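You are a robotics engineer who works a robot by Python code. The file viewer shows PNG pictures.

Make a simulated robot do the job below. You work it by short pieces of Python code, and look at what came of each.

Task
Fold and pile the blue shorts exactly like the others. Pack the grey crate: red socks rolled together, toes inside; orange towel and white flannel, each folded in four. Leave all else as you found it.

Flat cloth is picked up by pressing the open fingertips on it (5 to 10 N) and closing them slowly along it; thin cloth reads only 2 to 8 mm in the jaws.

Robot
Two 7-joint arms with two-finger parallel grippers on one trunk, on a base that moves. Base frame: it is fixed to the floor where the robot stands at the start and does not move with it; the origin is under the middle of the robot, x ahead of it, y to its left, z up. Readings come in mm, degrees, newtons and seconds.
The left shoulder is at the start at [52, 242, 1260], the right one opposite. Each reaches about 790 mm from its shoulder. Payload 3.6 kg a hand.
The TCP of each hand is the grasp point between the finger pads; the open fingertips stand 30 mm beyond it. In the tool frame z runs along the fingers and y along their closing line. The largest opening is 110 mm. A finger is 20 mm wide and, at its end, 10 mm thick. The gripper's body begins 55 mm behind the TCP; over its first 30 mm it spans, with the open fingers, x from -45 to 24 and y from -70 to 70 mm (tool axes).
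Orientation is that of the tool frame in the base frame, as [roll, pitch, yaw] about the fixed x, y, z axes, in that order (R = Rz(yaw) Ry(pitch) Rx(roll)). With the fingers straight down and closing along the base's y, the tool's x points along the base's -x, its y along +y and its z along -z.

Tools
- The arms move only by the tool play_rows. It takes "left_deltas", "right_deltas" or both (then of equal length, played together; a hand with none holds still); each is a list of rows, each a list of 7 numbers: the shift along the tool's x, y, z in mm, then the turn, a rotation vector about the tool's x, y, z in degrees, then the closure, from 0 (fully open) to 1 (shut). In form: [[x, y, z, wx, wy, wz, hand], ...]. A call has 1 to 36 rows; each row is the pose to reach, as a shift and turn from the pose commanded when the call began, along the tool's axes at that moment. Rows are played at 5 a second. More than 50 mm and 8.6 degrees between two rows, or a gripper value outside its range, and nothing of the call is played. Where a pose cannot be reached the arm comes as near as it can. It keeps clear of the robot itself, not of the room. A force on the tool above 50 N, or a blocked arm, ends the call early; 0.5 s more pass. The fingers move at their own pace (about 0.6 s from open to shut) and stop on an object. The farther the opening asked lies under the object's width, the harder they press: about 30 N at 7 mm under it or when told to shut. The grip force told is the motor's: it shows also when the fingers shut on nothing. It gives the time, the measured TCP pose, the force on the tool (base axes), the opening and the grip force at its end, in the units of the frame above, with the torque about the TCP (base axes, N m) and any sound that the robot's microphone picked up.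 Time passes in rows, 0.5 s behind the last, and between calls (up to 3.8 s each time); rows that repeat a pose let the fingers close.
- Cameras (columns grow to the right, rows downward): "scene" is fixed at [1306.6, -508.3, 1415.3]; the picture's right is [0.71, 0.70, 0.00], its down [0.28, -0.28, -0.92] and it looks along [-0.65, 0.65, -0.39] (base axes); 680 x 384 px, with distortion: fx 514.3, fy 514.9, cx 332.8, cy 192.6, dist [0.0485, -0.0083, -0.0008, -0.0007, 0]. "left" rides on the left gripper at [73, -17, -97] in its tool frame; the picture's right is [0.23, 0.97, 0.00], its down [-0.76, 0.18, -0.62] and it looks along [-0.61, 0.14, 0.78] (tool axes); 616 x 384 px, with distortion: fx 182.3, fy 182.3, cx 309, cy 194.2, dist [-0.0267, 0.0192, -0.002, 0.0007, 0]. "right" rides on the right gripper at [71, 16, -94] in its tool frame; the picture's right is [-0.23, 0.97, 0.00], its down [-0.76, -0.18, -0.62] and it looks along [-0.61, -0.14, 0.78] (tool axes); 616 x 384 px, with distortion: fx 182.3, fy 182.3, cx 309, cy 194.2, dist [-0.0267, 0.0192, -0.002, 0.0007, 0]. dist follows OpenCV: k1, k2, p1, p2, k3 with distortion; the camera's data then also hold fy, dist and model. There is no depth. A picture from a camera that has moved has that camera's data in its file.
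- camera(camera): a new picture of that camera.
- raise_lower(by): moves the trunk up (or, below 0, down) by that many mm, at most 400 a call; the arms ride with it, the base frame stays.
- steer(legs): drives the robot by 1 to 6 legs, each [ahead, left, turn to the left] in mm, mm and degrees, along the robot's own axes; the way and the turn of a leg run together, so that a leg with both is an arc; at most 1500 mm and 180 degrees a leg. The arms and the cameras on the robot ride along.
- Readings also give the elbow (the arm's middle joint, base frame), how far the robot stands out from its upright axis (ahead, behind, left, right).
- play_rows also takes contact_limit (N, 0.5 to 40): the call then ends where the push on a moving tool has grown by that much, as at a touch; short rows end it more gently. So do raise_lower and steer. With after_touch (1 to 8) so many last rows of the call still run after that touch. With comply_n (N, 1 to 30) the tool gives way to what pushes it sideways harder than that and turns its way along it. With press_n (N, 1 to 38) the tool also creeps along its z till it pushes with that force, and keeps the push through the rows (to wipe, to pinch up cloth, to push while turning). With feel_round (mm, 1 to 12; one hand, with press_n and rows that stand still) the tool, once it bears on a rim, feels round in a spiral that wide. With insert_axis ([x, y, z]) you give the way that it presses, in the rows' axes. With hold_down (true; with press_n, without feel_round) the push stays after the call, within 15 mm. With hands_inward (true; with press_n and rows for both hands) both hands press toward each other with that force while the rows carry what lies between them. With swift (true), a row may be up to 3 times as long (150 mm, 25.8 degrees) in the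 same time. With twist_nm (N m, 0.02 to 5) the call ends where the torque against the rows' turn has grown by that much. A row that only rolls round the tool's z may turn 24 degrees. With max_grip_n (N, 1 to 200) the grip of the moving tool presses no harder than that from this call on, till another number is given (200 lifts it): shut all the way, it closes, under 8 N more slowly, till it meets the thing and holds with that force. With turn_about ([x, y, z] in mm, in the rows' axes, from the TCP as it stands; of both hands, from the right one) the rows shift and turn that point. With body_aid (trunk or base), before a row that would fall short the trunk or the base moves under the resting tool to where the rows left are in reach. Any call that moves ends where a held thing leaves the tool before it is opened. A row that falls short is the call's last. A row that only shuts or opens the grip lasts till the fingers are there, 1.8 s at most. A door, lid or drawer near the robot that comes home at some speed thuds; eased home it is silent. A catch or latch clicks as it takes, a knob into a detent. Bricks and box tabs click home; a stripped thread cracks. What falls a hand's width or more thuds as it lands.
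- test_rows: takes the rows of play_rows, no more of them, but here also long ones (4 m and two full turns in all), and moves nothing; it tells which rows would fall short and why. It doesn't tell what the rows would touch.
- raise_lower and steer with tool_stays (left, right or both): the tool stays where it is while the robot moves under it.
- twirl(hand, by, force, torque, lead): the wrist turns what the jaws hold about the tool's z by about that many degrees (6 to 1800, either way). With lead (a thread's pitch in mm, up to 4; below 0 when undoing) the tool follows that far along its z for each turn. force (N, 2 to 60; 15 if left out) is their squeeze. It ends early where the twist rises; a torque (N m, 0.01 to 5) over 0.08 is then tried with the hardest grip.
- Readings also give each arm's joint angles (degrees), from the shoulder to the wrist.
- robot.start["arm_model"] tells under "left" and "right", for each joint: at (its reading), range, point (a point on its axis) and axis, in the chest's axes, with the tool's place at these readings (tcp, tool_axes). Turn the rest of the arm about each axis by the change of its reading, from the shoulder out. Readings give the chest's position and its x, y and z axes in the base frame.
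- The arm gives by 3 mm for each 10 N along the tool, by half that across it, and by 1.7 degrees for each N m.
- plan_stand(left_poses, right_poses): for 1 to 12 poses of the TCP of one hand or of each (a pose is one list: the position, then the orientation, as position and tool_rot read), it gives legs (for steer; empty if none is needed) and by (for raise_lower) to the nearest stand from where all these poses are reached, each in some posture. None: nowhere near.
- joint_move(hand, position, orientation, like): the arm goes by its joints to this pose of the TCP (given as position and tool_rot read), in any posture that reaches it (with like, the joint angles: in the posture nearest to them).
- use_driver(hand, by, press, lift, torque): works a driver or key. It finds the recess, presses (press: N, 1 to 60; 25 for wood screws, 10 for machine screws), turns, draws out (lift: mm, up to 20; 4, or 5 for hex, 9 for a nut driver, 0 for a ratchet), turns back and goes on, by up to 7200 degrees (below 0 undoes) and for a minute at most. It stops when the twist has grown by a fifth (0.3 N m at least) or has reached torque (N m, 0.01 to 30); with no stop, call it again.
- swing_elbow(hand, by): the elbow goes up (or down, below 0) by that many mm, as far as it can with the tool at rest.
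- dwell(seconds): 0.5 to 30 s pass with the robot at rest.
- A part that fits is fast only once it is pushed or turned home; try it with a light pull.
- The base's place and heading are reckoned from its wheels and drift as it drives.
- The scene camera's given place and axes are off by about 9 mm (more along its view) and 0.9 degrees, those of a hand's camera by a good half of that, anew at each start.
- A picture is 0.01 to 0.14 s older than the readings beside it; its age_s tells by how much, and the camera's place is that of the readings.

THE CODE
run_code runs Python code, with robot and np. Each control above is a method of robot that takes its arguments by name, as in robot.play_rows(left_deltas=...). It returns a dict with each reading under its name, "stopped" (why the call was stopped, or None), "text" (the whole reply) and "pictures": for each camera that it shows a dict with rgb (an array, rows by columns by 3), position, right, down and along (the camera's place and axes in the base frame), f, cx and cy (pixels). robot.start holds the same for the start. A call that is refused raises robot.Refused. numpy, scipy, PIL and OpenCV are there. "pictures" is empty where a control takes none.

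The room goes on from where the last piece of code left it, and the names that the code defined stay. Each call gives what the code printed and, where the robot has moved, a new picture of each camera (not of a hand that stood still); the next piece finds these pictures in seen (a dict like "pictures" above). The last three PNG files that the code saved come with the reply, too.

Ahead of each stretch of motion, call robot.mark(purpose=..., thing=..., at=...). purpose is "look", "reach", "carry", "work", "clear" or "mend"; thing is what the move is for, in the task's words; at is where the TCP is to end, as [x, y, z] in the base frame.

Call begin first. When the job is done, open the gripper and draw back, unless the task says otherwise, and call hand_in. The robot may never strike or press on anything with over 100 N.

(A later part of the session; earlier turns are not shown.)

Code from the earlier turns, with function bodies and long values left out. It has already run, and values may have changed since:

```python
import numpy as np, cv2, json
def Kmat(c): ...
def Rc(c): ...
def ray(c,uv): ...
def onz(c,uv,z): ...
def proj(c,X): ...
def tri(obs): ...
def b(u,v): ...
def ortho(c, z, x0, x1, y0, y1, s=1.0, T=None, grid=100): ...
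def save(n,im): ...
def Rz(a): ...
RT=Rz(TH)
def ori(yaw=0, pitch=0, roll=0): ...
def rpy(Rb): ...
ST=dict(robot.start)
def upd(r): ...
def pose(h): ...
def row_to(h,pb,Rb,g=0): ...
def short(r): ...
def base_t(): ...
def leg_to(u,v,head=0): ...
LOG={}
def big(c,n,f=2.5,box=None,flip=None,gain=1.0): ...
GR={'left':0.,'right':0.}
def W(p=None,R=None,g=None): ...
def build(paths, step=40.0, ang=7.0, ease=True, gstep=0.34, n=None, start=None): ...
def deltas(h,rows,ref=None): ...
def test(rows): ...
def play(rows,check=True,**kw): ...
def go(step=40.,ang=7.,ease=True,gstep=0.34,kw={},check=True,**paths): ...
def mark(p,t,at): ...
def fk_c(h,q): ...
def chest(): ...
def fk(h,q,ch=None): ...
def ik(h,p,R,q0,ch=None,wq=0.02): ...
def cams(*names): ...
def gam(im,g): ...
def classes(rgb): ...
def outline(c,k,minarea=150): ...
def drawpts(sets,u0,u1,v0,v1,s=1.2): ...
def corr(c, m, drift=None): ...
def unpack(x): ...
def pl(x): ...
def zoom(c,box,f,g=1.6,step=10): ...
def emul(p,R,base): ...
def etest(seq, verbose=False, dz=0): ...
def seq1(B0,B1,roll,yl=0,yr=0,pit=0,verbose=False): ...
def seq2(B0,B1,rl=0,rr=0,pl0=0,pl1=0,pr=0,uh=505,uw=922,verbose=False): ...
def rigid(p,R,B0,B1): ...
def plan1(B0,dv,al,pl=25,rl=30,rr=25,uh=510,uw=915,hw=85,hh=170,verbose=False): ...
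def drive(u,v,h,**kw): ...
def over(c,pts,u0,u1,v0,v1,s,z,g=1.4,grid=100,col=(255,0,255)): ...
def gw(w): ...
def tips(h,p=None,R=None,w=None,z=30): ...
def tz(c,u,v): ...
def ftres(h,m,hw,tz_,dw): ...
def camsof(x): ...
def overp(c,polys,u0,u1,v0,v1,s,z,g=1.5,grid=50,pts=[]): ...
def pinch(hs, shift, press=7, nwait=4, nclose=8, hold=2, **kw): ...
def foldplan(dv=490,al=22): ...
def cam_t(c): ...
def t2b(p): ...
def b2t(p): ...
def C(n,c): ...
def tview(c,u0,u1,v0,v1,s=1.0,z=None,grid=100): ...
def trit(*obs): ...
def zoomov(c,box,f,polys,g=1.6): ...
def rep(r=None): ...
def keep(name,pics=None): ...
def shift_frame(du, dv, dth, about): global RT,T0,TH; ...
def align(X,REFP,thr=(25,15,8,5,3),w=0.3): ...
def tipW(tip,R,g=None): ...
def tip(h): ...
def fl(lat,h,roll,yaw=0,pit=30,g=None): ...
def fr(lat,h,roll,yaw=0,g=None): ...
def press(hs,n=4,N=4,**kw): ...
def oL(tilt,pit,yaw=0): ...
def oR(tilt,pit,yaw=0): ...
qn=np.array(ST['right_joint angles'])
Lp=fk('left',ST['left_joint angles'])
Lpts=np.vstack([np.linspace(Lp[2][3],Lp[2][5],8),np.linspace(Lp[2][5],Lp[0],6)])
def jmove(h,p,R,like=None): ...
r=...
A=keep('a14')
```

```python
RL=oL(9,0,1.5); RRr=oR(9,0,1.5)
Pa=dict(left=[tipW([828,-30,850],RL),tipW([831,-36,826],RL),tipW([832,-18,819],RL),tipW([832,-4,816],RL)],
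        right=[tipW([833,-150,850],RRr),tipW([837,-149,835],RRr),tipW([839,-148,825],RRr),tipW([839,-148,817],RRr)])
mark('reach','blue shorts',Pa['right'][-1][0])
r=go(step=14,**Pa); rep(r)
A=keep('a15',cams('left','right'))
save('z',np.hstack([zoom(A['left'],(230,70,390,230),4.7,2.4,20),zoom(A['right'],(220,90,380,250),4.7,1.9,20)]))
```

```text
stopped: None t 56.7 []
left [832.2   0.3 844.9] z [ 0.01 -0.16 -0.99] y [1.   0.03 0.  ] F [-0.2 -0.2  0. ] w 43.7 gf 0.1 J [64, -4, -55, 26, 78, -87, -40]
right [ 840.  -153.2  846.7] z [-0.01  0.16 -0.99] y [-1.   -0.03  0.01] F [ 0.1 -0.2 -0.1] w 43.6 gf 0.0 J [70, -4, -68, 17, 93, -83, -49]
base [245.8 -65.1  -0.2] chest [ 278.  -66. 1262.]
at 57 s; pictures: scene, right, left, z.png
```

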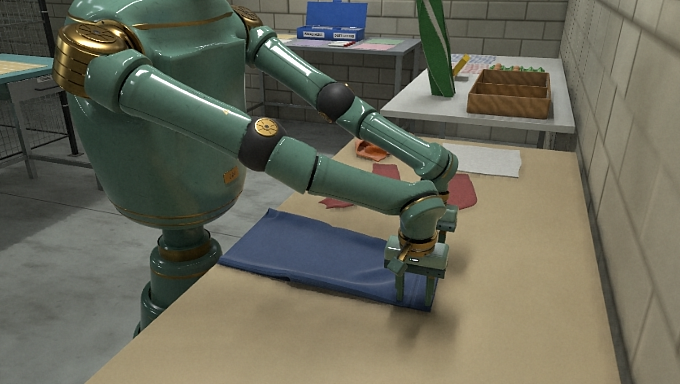

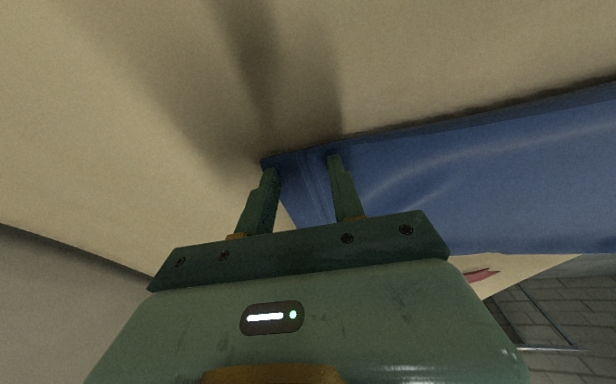

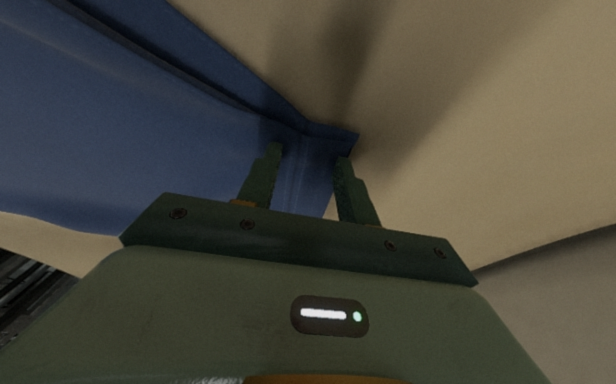

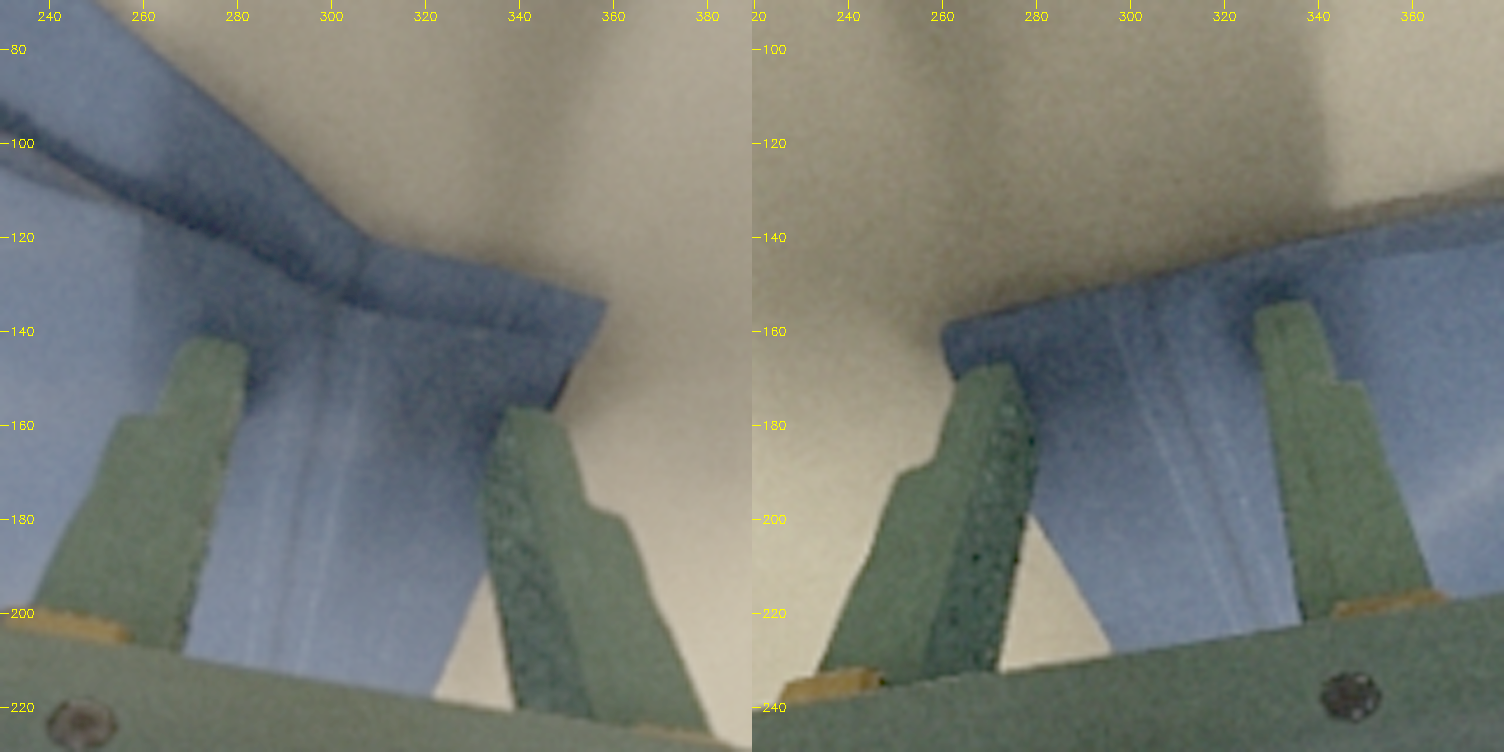

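```python
def pinch(hs,shift,press=8,nwait=4,wend=14,dw=6.2,hold=3,**kw):
    rows={}; n=max(int(np.ceil((110*(1-GR[h])-wend)/dw-0.2)) for h in hs)
    for h in hs:
        p,R=pose(h); g0=GR[h]; rw=[(p,R,g0)]*nwait; sh=np.array(shift.get(h,[0,0,0]),float)
        for i in range(1,n+1): rw.append((p+sh*i/n,R,g0+(gw(wend)-g0)*i/n))
        rows[h]=rw+[(p+sh,R,1.0)]*hold
    return play(rows,check=False,press_n=press,**kw)
mark('work','blue shorts',[825,-152,839])
r=pinch(['left','right'],dict(left=[-15,0,0],right=[-15,0,0]),press=9,nwait=5); rep(r)
A=keep('a16',cams('left','right'))
save('z',np.hstack([zoom(A['left'],(230,70,390,230),4.7,2.4,20),zoom(A['right'],(220,90,380,250),4.7,1.9,20)]))
```

```text
stopped: None t 57.7 ['right hand out of reach, approached as far as the arm can: row 3 (row 3: the arm is stretched; short by 0.0 mm and 0.0 degrees)']
left [833.   -1.  839.3] z [ 0.01 -0.16 -0.99] y [1.   0.03 0.01] F [-1.9  0.9  6.9] w 43.6 gf 0.0 J [66, -7, -54, 19, 78, -83, -44]
right [ 837.8 -151.7  841.4] z [-0.01  0.16 -0.99] y [-1.   -0.02  0.  ] F [0.1 1.2 2.6] w 43.6 gf 0.1 J [70, -7, -68, 11, 93, -80, -53]
base [245.8 -65.   -0.1] chest [ 276.  -66. 1262.]
at 58 s; pictures: scene, right, left, z.png
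```

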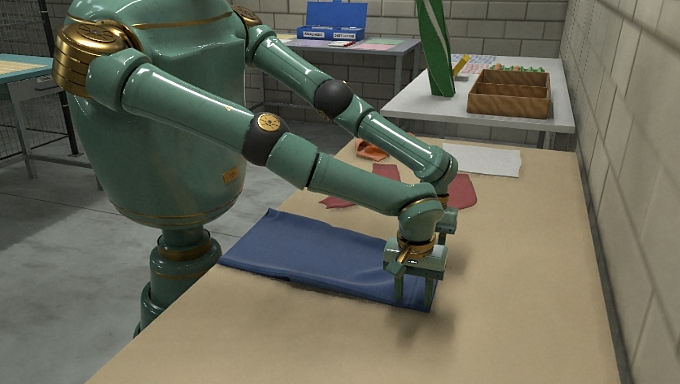

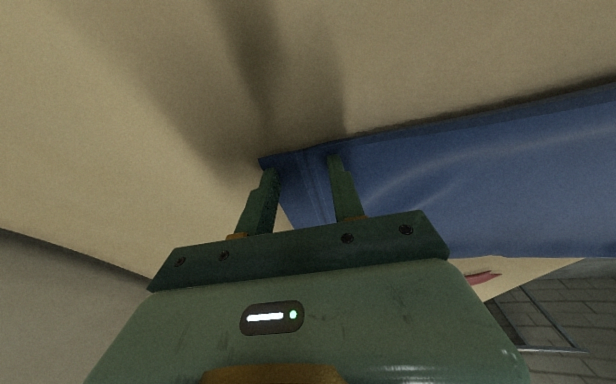

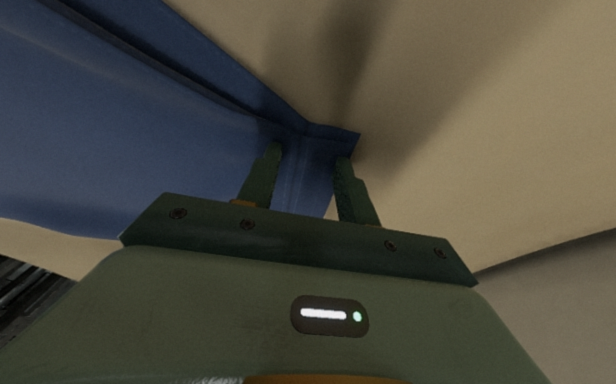

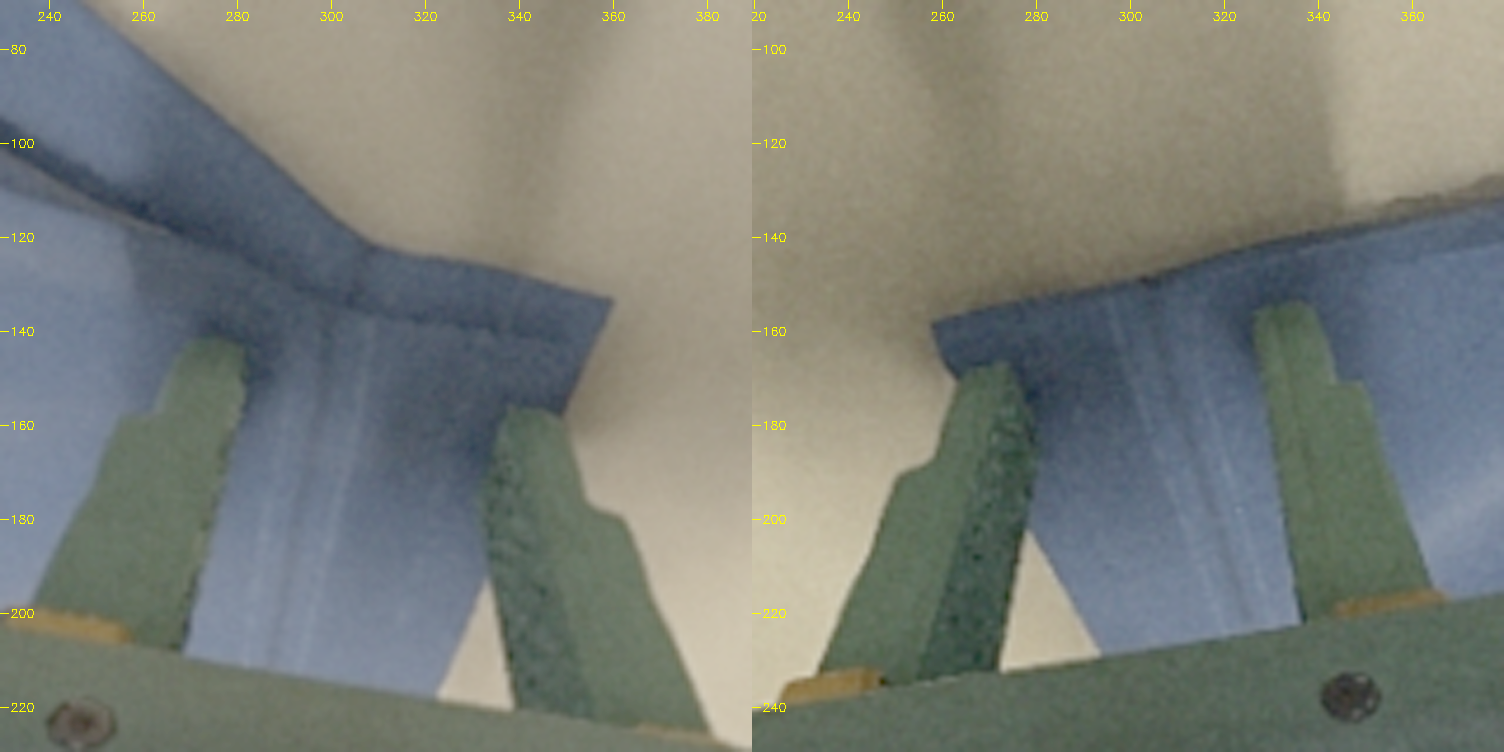

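```python
GR.update(left=gw(44),right=gw(44))
def play(rows,check=True,**kw):
    if check:
        t=test(rows)
        if 'every row' not in t: print('NOT PLAYED:',t); raise RuntimeError('not in reach')
    N=len(next(iter(rows.values()))); nch=int(np.ceil(N/36)); cuts=np.linspace(0,N,nch+1).round().astype(int)
    for a,b_ in zip(cuts[:-1],cuts[1:]):
        r=robot.play_rows(**{h+'_deltas':deltas(h,rw[a:b_]) for h,rw in rows.items()},**kw); upd(r)
        bad=r['stopped'] or 'out of reach' in r['text']
        for h,rw in rows.items():
            GR[h]=rw[b_-1][2]
            if bad and ST[h+'_gripper_force']<2: GR[h]=gw(ST[h+'_grip_width'])
        if bad: print('STOP',r['stopped'],[l for l in r['text'].split('\n') if 'reach' in l]); break
    return r
mark('mend','blue shorts',pose('right')[0])
r=robot.raise_lower(by=-35,tool_stays='both'); rep(r)
mark('work','blue shorts',[823,-152,839])
r=pinch(['left','right'],dict(left=[-15,0,0],right=[-15,0,0]),press=9,nwait=4); rep(r)
A=keep('a16',cams('left','right'))
save('z',np.hstack([zoom(A['left'],(230,70,390,230),4.7,2.4,20),zoom(A['right'],(220,90,380,250),4.7,1.9,20)]))
```

```text
stopped: None t 59.0 ['right hand out of reach, approached as far as the arm can: row 1']
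left [833.3  -1.6 839.4] z [ 0.01 -0.16 -0.99] y [1.   0.03 0.01] F [-1.3  0.9  6.3] w 43.6 gf 0.2 J [66, -6, -55, 20, 78, -84, -43]
right [ 838.  -152.4  841. ] z [-0.01  0.15 -0.99] y [-1.   -0.03  0.  ] F [-0.4  1.3  1.7] w 43.6 gf 0.0 J [70, -7, -68, 11, 93, -81, -53]
base [245.8 -65.1  -0.2] chest [ 277.  -66. 1261.]
STOP None ['right hand out of reach, approached as far as the arm can: row 2 (row 2: the arm is stretched; short by 0.0 mm and 0.0 degrees)']
stopped: None t 59.6 ['right hand out of reach, approached as far as the arm can: row 2 (row 2: the arm is stretched; short by 0.0 mm and 0.0 degrees)']
left [833.3  -1.3 839.2] z [ 0.01 -0.16 -0.99] y [1.   0.03 0.01] F [-1.5 -0.7  8.2] w 43.6 gf 0.1 J [66, -7, -55, 19, 78, -83, -44]
right [ 836.9 -151.9  839.2] z [-0.01  0.15 -0.99] y [-1.   -0.03  0.  ] F [0.5 1.4 4. ] w 43.4 gf 0.1 J [70, -7, -68, 12, 93, -80, -53]
base [245.8 -65.1  -0.2] chest [ 277.  -66. 1261.]
at 60 s; pictures: scene, z.png
```

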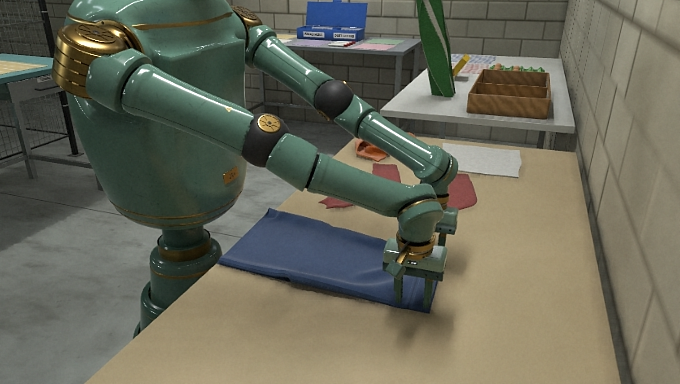

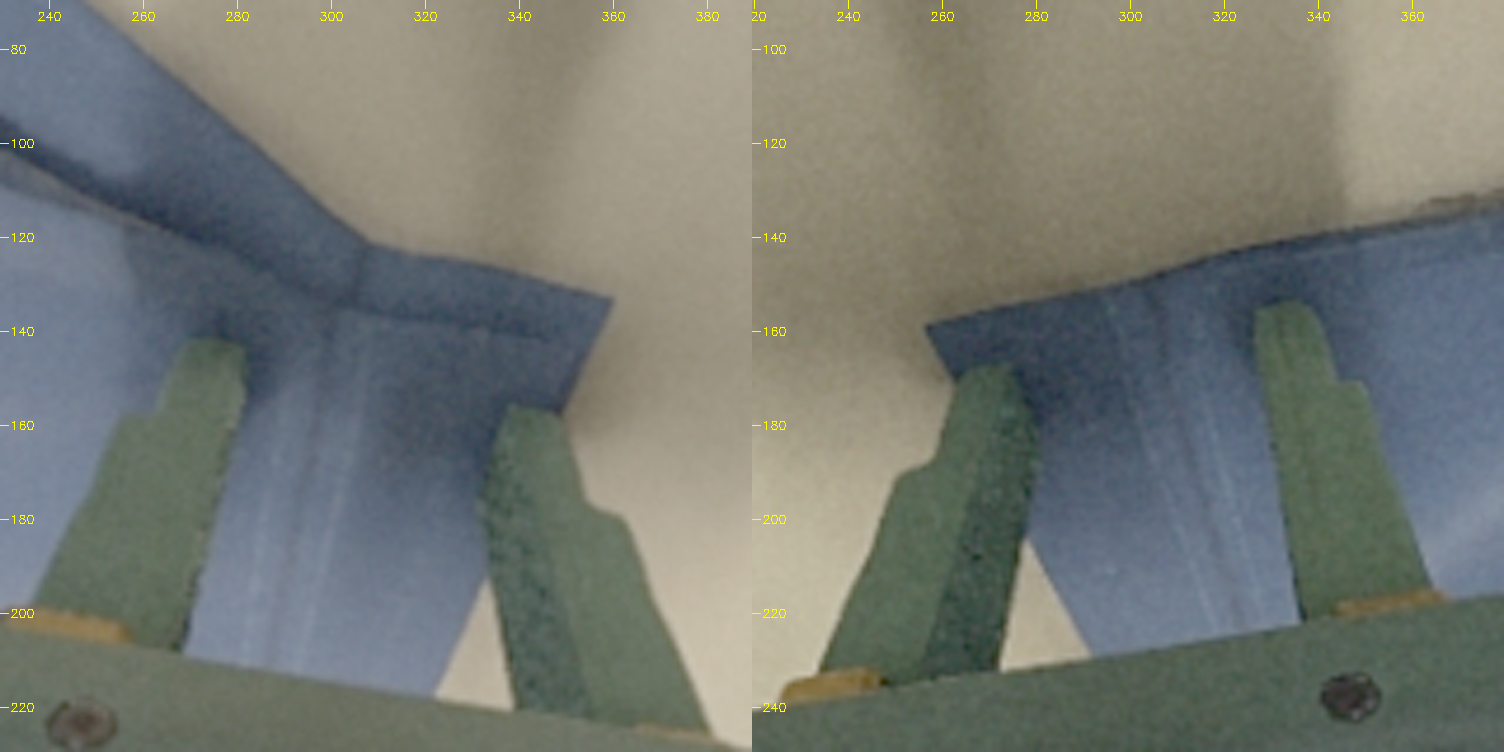

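```python
rows={}
for h in ('left','right'):
    p,R=pose(h); g0=gw(44); rw=[(p+[-d,0,0],R,g0) for d in (7,14,14)]; p=p+[-14,0,0]
    for i in range(1,6): rw.append((p+[-15*i/5,0,0],R,g0+(gw(14)-g0)*i/5))
    rows[h]=rw+[(p+[-15,0,0],R,1.0)]*3
mark('work','blue shorts',[808,-152,839])
r=play(rows,check=False,press_n=9); rep(r)
A=keep('a16',cams('left','right'))
save('z',np.hstack([zoom(A['left'],(230,70,390,230),4.7,2.4,20),zoom(A['right'],(220,90,380,250),4.7,1.9,20)]))
```

```text
STOP None ['right hand out of reach, approached as far as the arm can: row 1 (row 1: joint 4 at its end (1 is at the shoulder); short by 2.0 mm and 0.0 degrees)']
stopped: None t 60.3 ['right hand out of reach, approached as far as the arm can: row 1 (row 1: joint 4 at its end (1 is at the shoulder); short by 2.0 mm and 0.0 degrees)']
left [827.   -1.9 839.5] z [ 0.02 -0.16 -0.99] y [1.   0.03 0.01] F [ 2.3 -0.6  8.6] w 43.7 gf 0.4 J [63, -3, -55, 28, 77, -85, -39]
right [ 834.6 -152.2  838.7] z [-0.01  0.15 -0.99] y [-1.   -0.03  0.  ] F [1.5 0.8 6.5] w 43.2 gf 0.1 J [69, -7, -68, 12, 92, -80, -53]
base [245.8 -65.1  -0.2] chest [ 276.  -66. 1264.]
at 60 s; pictures: scene, left, z.png
```

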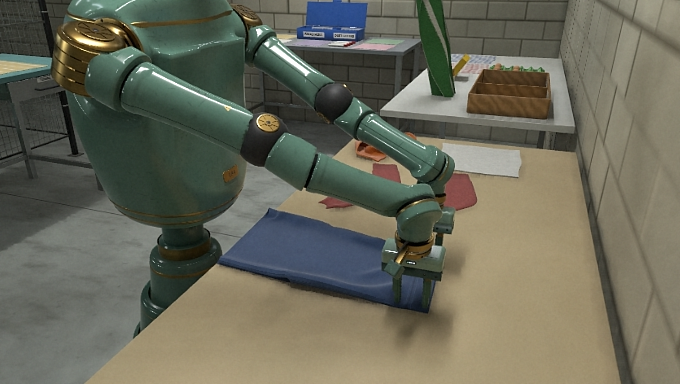

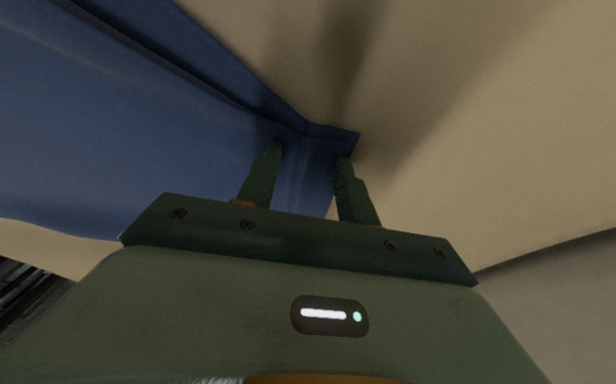

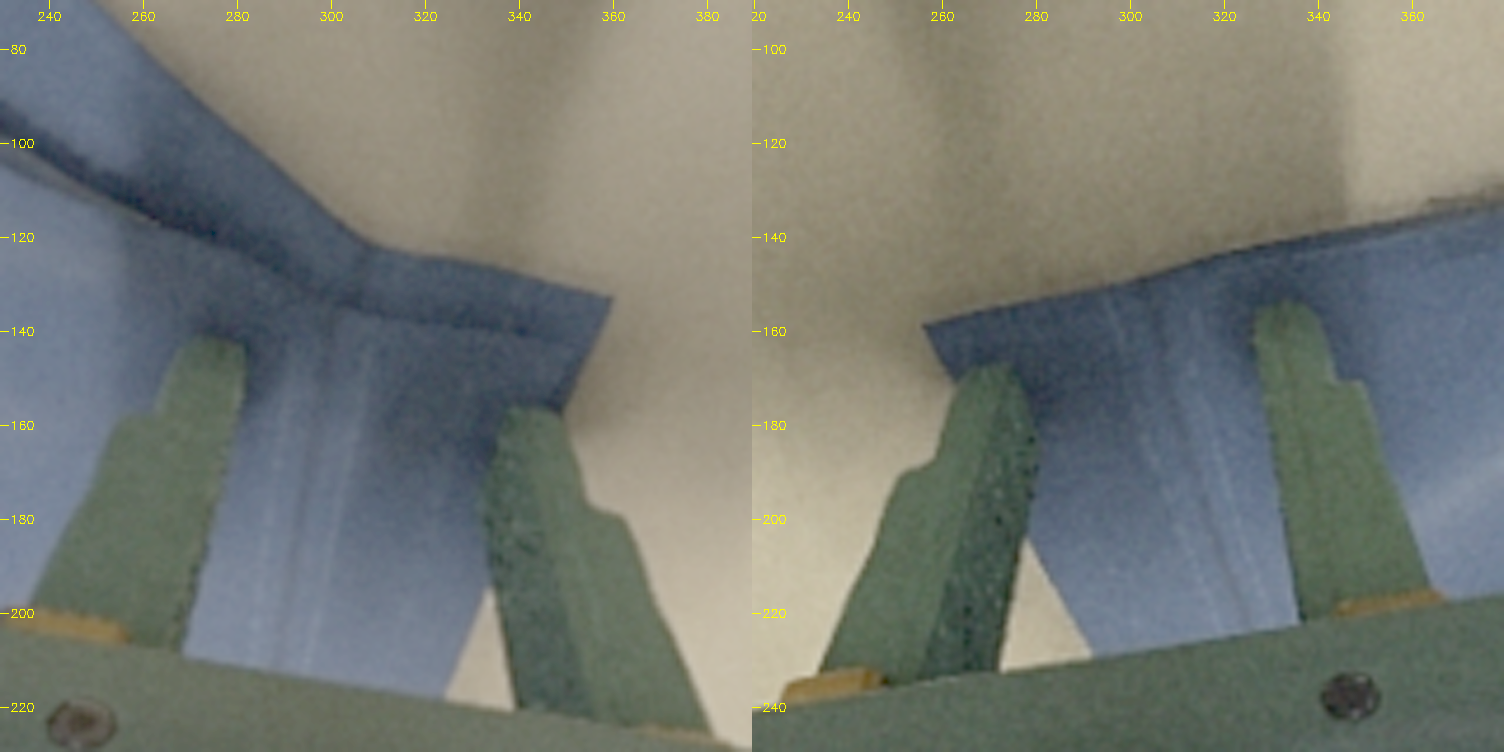

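```python
GR.update(left=gw(44),right=gw(44))
pl_,Rl=pose('left'); pr_,Rr_=pose('right')
rows=dict(left=[(pl_+[-d*0.6,0,0.3],Rl,gw(44)) for d in (10,18)],right=[(pr_+[-d,0,0.5],Rr_,gw(44)) for d in (10,18)])
print(test(rows))
mark('mend','blue shorts',pr_+[-18,0,0])
r=play(rows,check=False); rep(r)
if ST['right_joint angles'][3]>22:
    mark('work','blue shorts',pr_+[-33,0,0])
    r=pinch(['left','right'],dict(left=[-15,0,0],right=[-15,0,0]),press=9,nwait=2); rep(r)
A=keep('a16',cams('left','right'))
save('z',np.hstack([zoom(A['left'],(230,70,390,230),4.7,2.4,20),zoom(A['right'],(220,90,380,250),4.7,1.9,20)]))
```

```text
every row is in reach
stopped: None t 61.0 []
left [815.8  -1.6 840. ] z [ 0.02 -0.16 -0.99] y [1.   0.03 0.01] F [ 1.8 -0.9  6.7] w 43.7 gf 0.0 J [60, 1, -56, 38, 77, -89, -33]
right [ 815.7 -152.4  839.4] z [-0.    0.15 -0.99] y [-1.   -0.03 -0.  ] F [1.9 1.  5.3] w 43.2 gf 0.1 J [64, 5, -70, 40, 90, -86, -36]
base [245.8 -65.1  -0.2] chest [ 276.  -66. 1263.]
stopped: None t 63.4 []
left [800.2  -2.3 840.5] z [ 0.01 -0.16 -0.99] y [1.   0.03 0.01] F [ 2.3 -1.3  9. ] w 9.7 gf 30.0 J [57, 4, -56, 48, 78, -93, -28]
right [ 800.3 -151.4  839.9] z [ 0.    0.16 -0.99] y [-1.   -0.03 -0.01] F [2.6 1.1 9.2] w 10.4 gf 27.9 J [62, 9, -70, 49, 90, -87, -31]
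base [245.8 -65.1  -0.2] chest [ 276.  -66. 1264.]
at 63 s; pictures: scene, right, left, z.png
```

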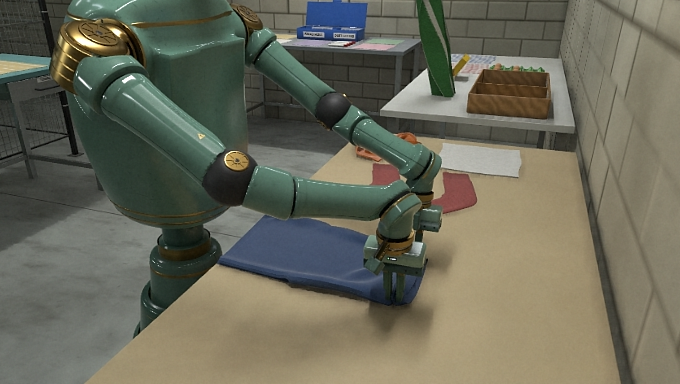

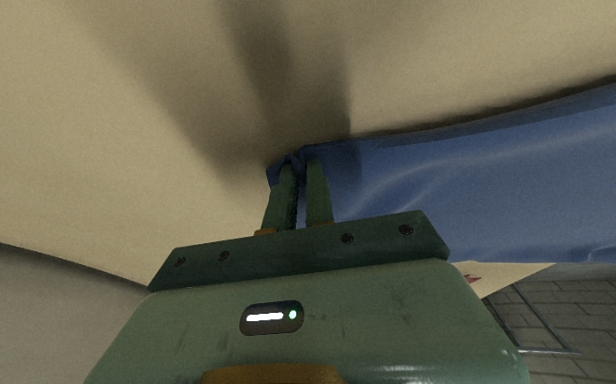

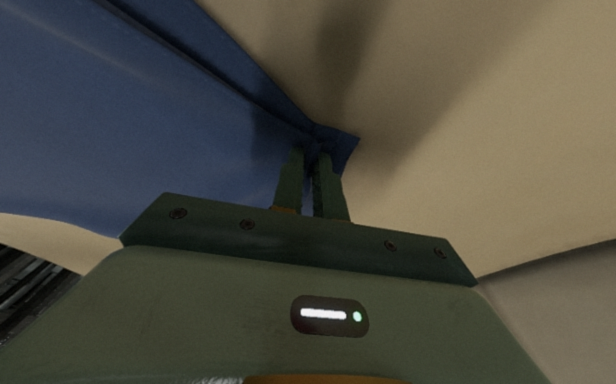

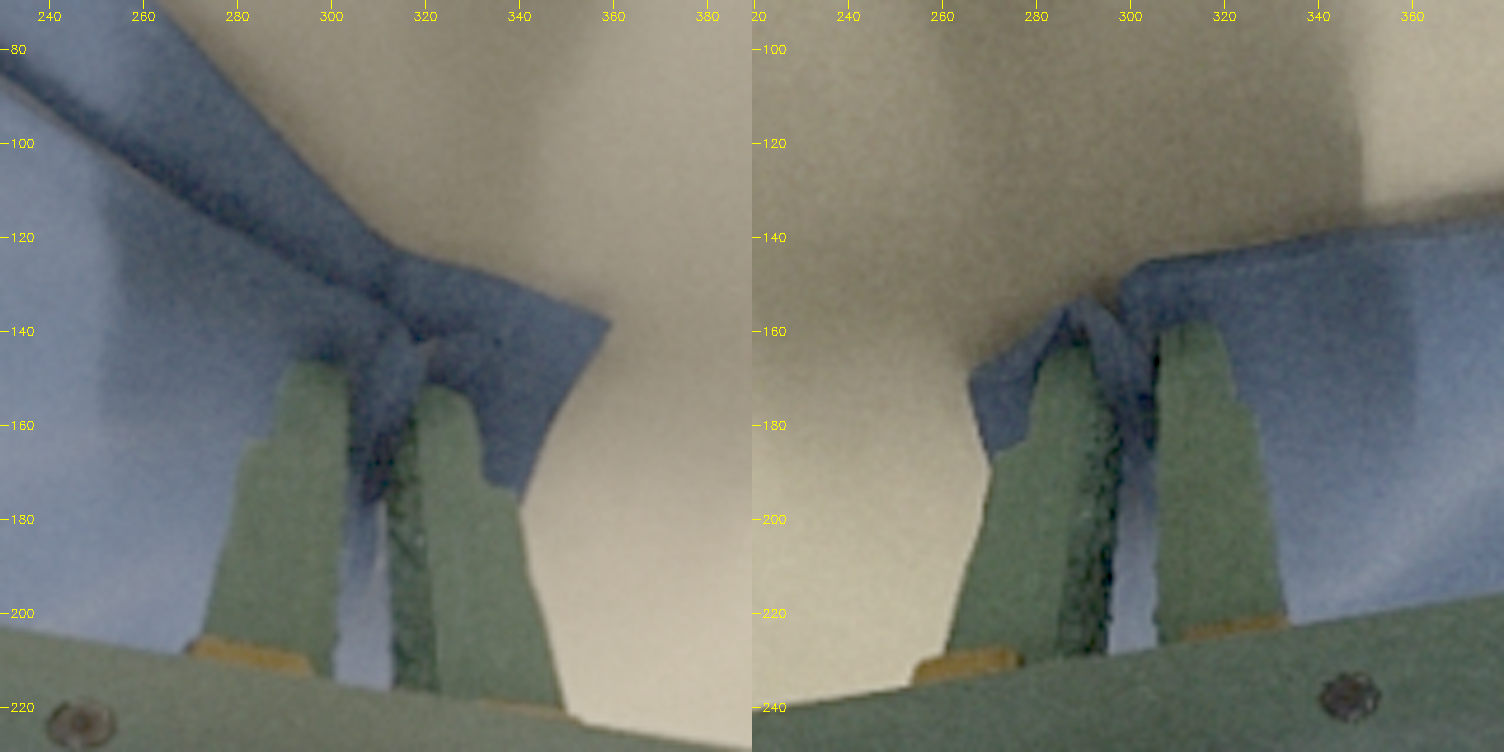

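```python
pl_,Rl=pose('left'); pr_,Rr_=pose('right')
mark('carry','blue shorts',pr_+[-12,0,45])
r=go(step=15,left=[W(pl_+[-12,0,45])],right=[W(pr_+[-12,0,45])]); rep(r)
A=keep('a17',cams('left','right','scene'))
save('z',np.hstack([zoom(A['left'],(230,50,390,210),4.7,2.4,20),zoom(A['right'],(220,70,380,230),4.7,1.9,20)]))
save('s',zoom(A['scene'],(300,200,470,330),7,1.9,20))
```

```text
stopped: None t 64.8 []
left [787.1  -1.3 880.7] z [ 0.01 -0.16 -0.99] y [1.   0.03 0.  ] F [-0.  -0.8 -0.3] w 9.4 gf 28.1 J [56, 8, -55, 61, 83, -103, -16]
right [ 788.  -151.1  879.8] z [-0.    0.15 -0.99] y [-1.   -0.03 -0.  ] F [ 0.6  0.4 -0.7] w 9.7 gf 26.0 J [64, 15, -70, 62, 93, -94, -21]
base [245.8 -65.1  -0.2] chest [ 277.  -66. 1264.]
at 65 s; pictures: scene, right, left, z.png, s.png
```

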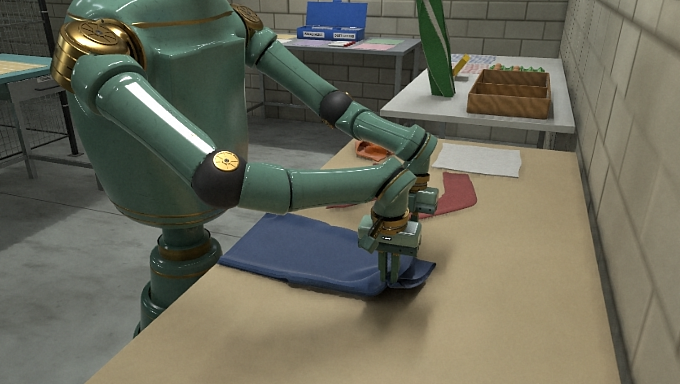

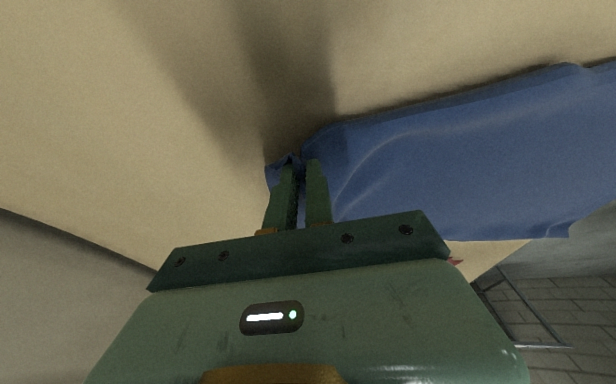

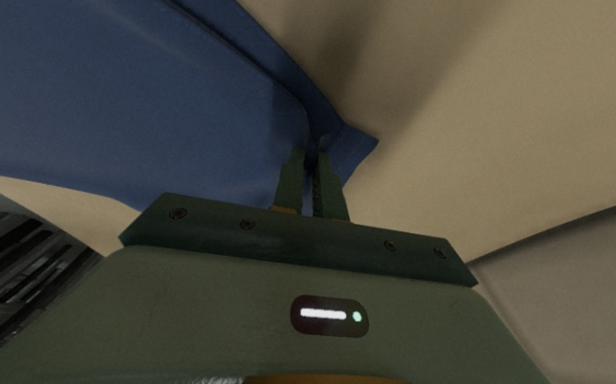

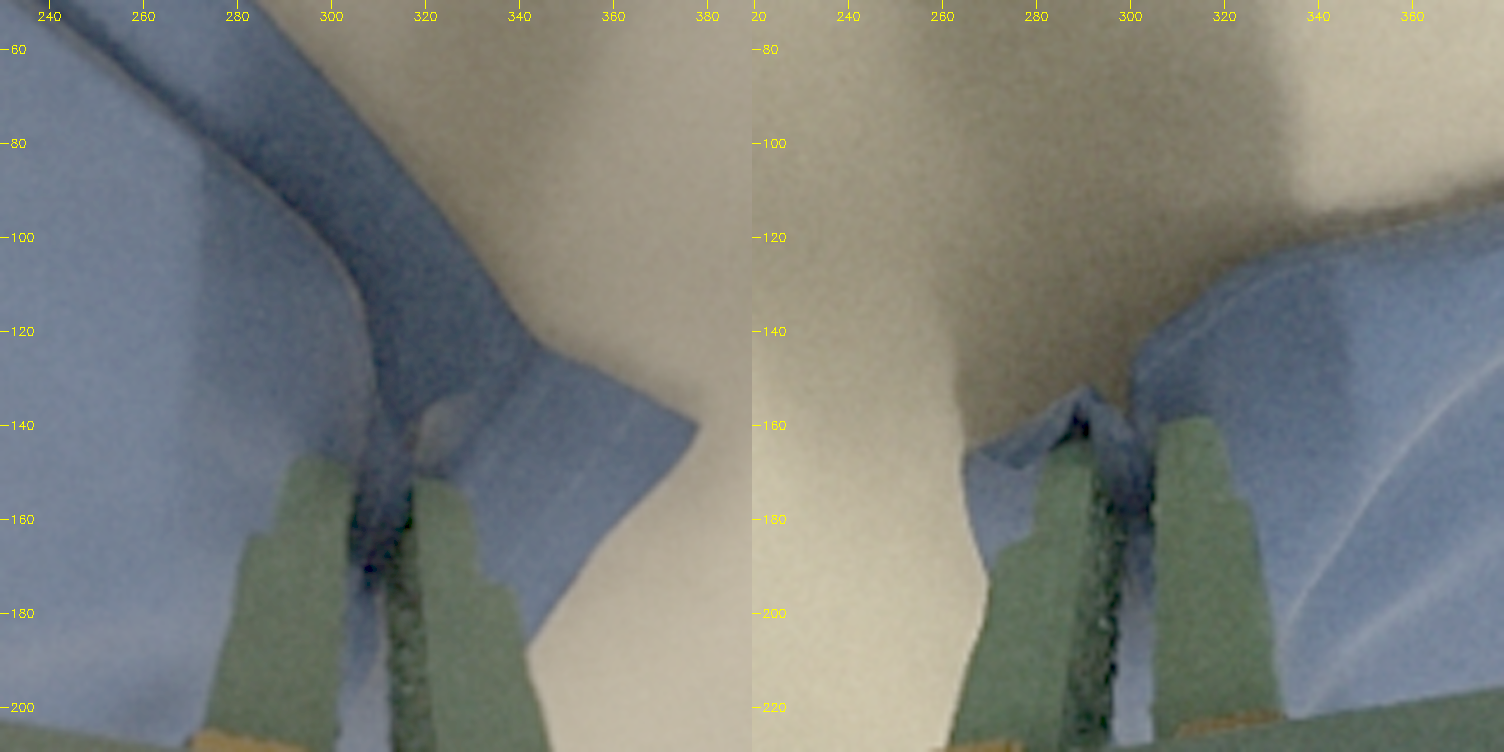

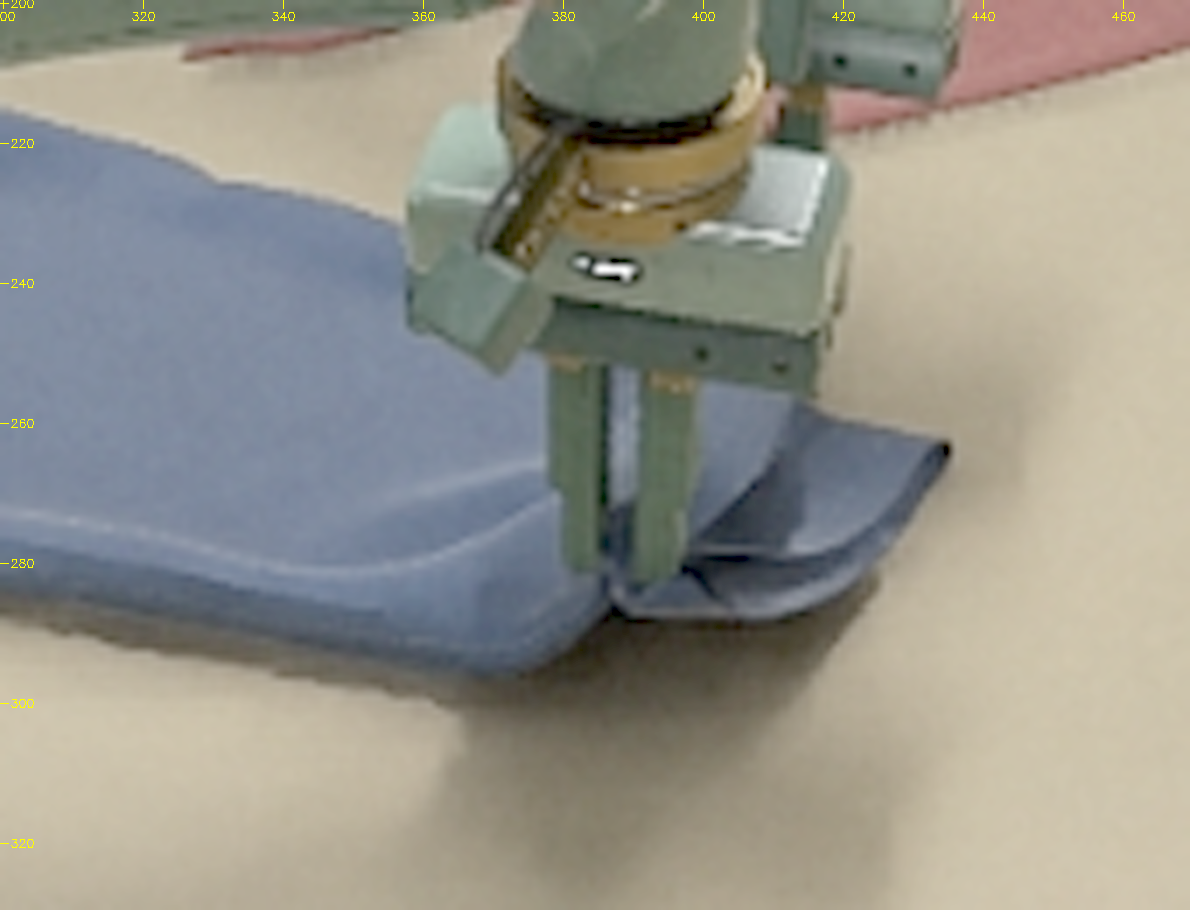

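```python
print(trit((A['left'],(378.5,140)),(A['scene'],(435,263.5))))
for z in (805,812): print(onz(A['left'],[(378.5,140),(357,165),(342,186),(344,123)],z).round(1))
B=LOG['a15']; print('before',onz(B['left'],[(359,133),(351,150),(309,121)],810).round(1))
B=LOG['a16']; print('pinched',onz(B['left'],[(360,137.5),(346,160),(340,177),(311,120)],810).round(1))
save('l',overp(A['left'],[],700,880,-80,100,5,808,2.3,20))
```

```text
(array([852. ,   5.7, 809.6]), [[-1.3, -0.2], [0.5, -0.1]])
[[855.8   3.7 805. ]
 [849.1 -30.9 805. ]
 [845.6 -66.6 805. ]
 [815.9  10.8 805. ]]
[[852.1   7.  812. ]
 [845.7 -26.2 812. ]
 [842.4 -60.4 812. ]
 [813.9  13.7 812. ]]
before [[862.7  25.7 810. ]
 [863.2  10.7 810. ]
 [825.2  24.5 810. ]]
pinched [[831.6  21.9 810. ]
 [829.9   0.6 810. ]
 [832.2 -17.9 810. ]
 [794.2  24.9 810. ]]
at 65 s; pictures: l.png
```

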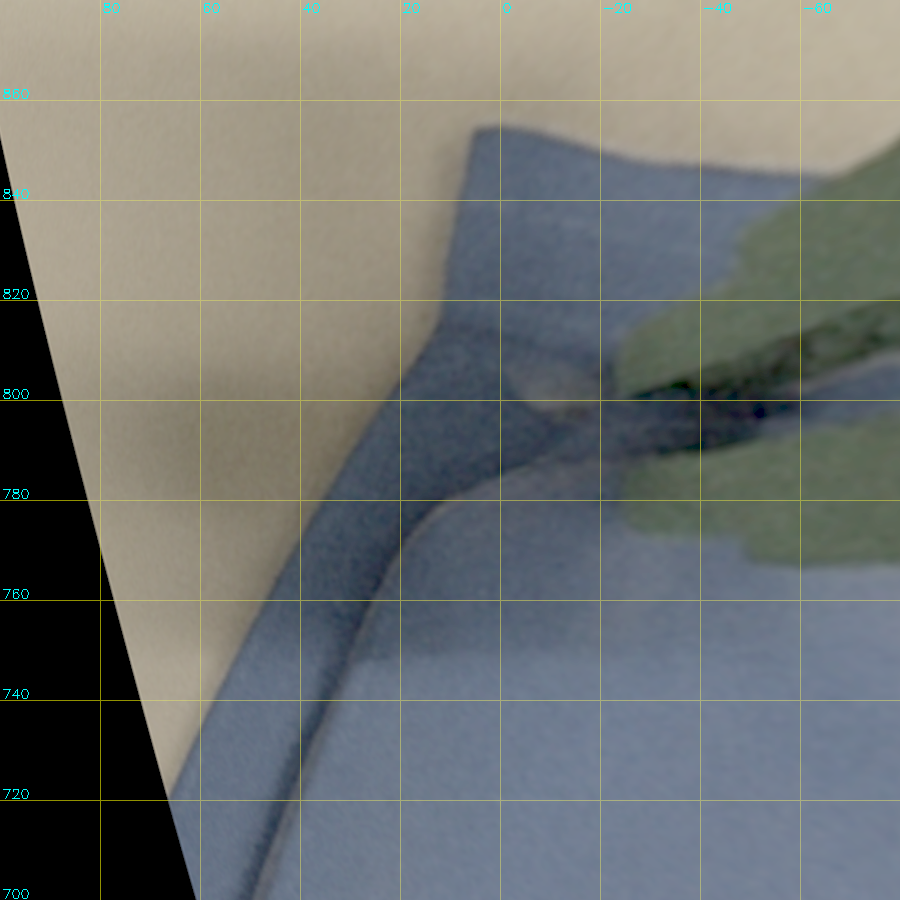

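```python
mark('mend','blue shorts',[797,-2,844])
r=go(step=15,left=[W([797,-2,844.5])],right=[W([799,-151,843.5])]); rep(r)
A=keep('a18',cams('left'))
r=go(step=8,gstep=0.12,ease=False,left=[W([797+18.5,-2,844.5],None,gw(47))]); rep(r)
B=keep('a19',cams('left'))
save('z',np.hstack([zoom(A['left'],(240,70,400,230),4.7,2.4,20),zoom(B['left'],(240,70,400,230),4.7,2.4,20)]))
save('l',overp(B['left'],[(t,(255,255,0)) for t in tips('left')],740,900,-80,80,5,809,2.3,20))
```

```text
stopped: None t 66.1 []
left [797.3  -1.8 844.9] z [ 0.01 -0.16 -0.99] y [1.   0.03 0.  ] F [-0.2 -0.8  1. ] w 9.4 gf 29.2 J [56, 5, -55, 50, 78, -95, -26]
right [ 798.8 -150.9  843.7] z [-0.    0.15 -0.99] y [-1.   -0.03 -0.  ] F [0.5 0.3 0.5] w 9.7 gf 25.9 J [62, 10, -70, 51, 90, -88, -29]
base [245.8 -65.1  -0.2] chest [ 277.  -66. 1264.]
stopped: None t 67.2 []
left [815.2  -2.8 844.7] z [ 0.01 -0.16 -0.99] y [1.   0.03 0.01] F [-0.3 -0.3 -0.1] w 47.3 gf 0.1 J [60, 1, -55, 40, 78, -91, -32]
right [ 798.7 -151.3  843.7] z [-0.    0.15 -0.99] y [-1.   -0.03 -0.  ] F [0.4 0.1 0.5] w 9.5 gf 25.5 J [62, 10, -70, 51, 90, -88, -29]
base [245.8 -65.1  -0.2] chest [ 277.  -66. 1264.]
at 67 s; pictures: scene, right, left, z.png, l.png
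```

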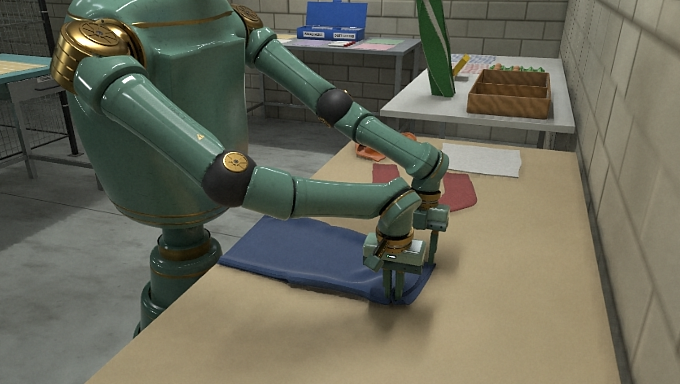

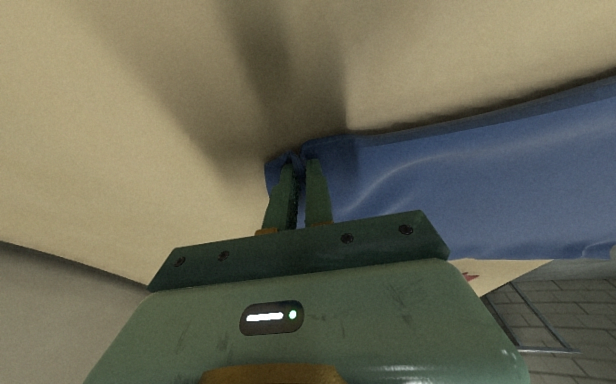

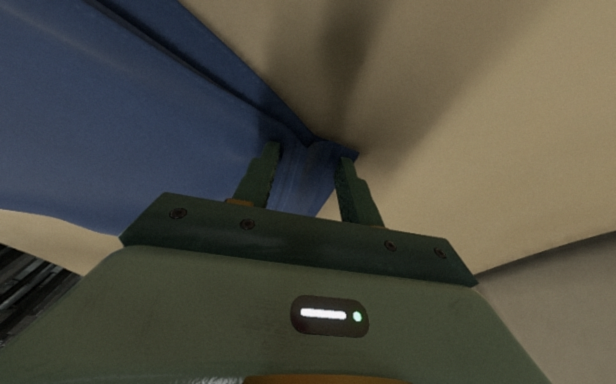

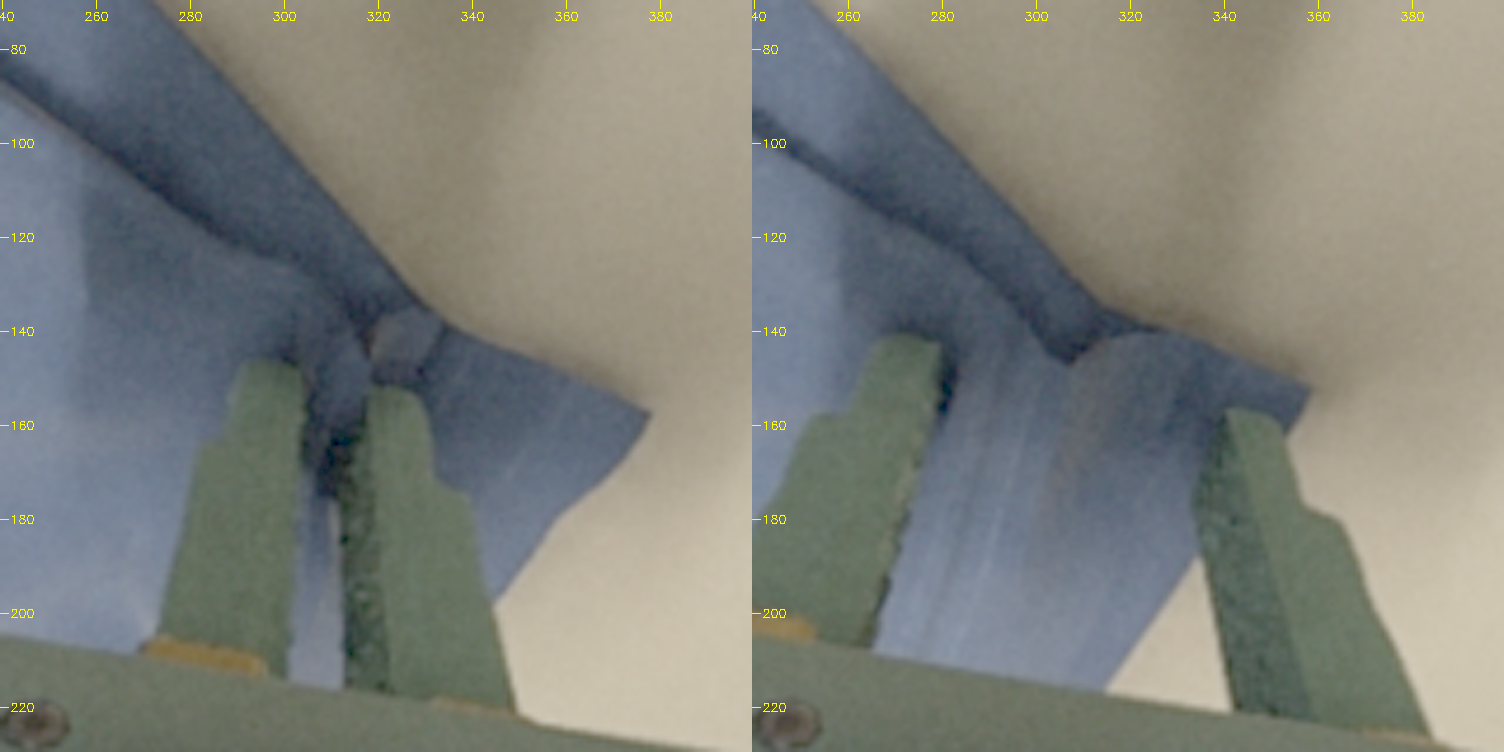

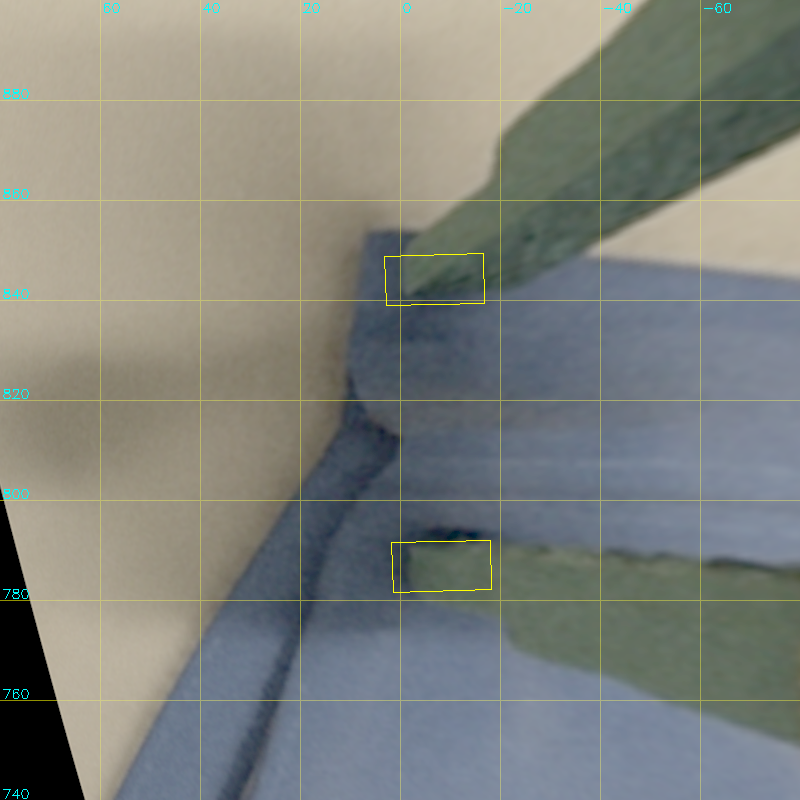

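```python
save('z0',zoom(B['left'],(295,125,375,205),11,2.8,10))
p,R=pose('left'); g0=GR['left']; p=p+[3.5,0,0]
rw=[(p,R,g0)]*4
for i in range(1,6): rw.append((p+[-15*i/5,0,0],R,g0+(gw(17)-g0)*i/5))
rw+=[(p+[-15,0,0],R,1.0)]*3
mark('mend','blue shorts',p+[-15,0,-5])
r=play({'left':rw},check=False,press_n=13); rep(r)
A=keep('a20',cams('left'))
save('z',zoom(A['left'],(250,90,390,210),8,2.6,20))
```

```text
stopped: None t 70.0 []
left [806.   -4.8 839. ] z [ 0.01 -0.16 -0.99] y [1.   0.03 0.01] F [ 1.7 -0.4 12.7] w 9.5 gf 29.9 J [58, 2, -55, 43, 77, -92, -30]
right [ 798.1 -151.3  844. ] z [-0.    0.15 -0.99] y [-1.   -0.03 -0.  ] F [0.5 0.2 0.3] w 9.5 gf 25.7 J [62, 10, -70, 51, 90, -88, -30]
base [245.8 -65.1  -0.2] chest [ 276.  -67. 1264.]
at 70 s; pictures: scene, left, z0.png, z.png
```

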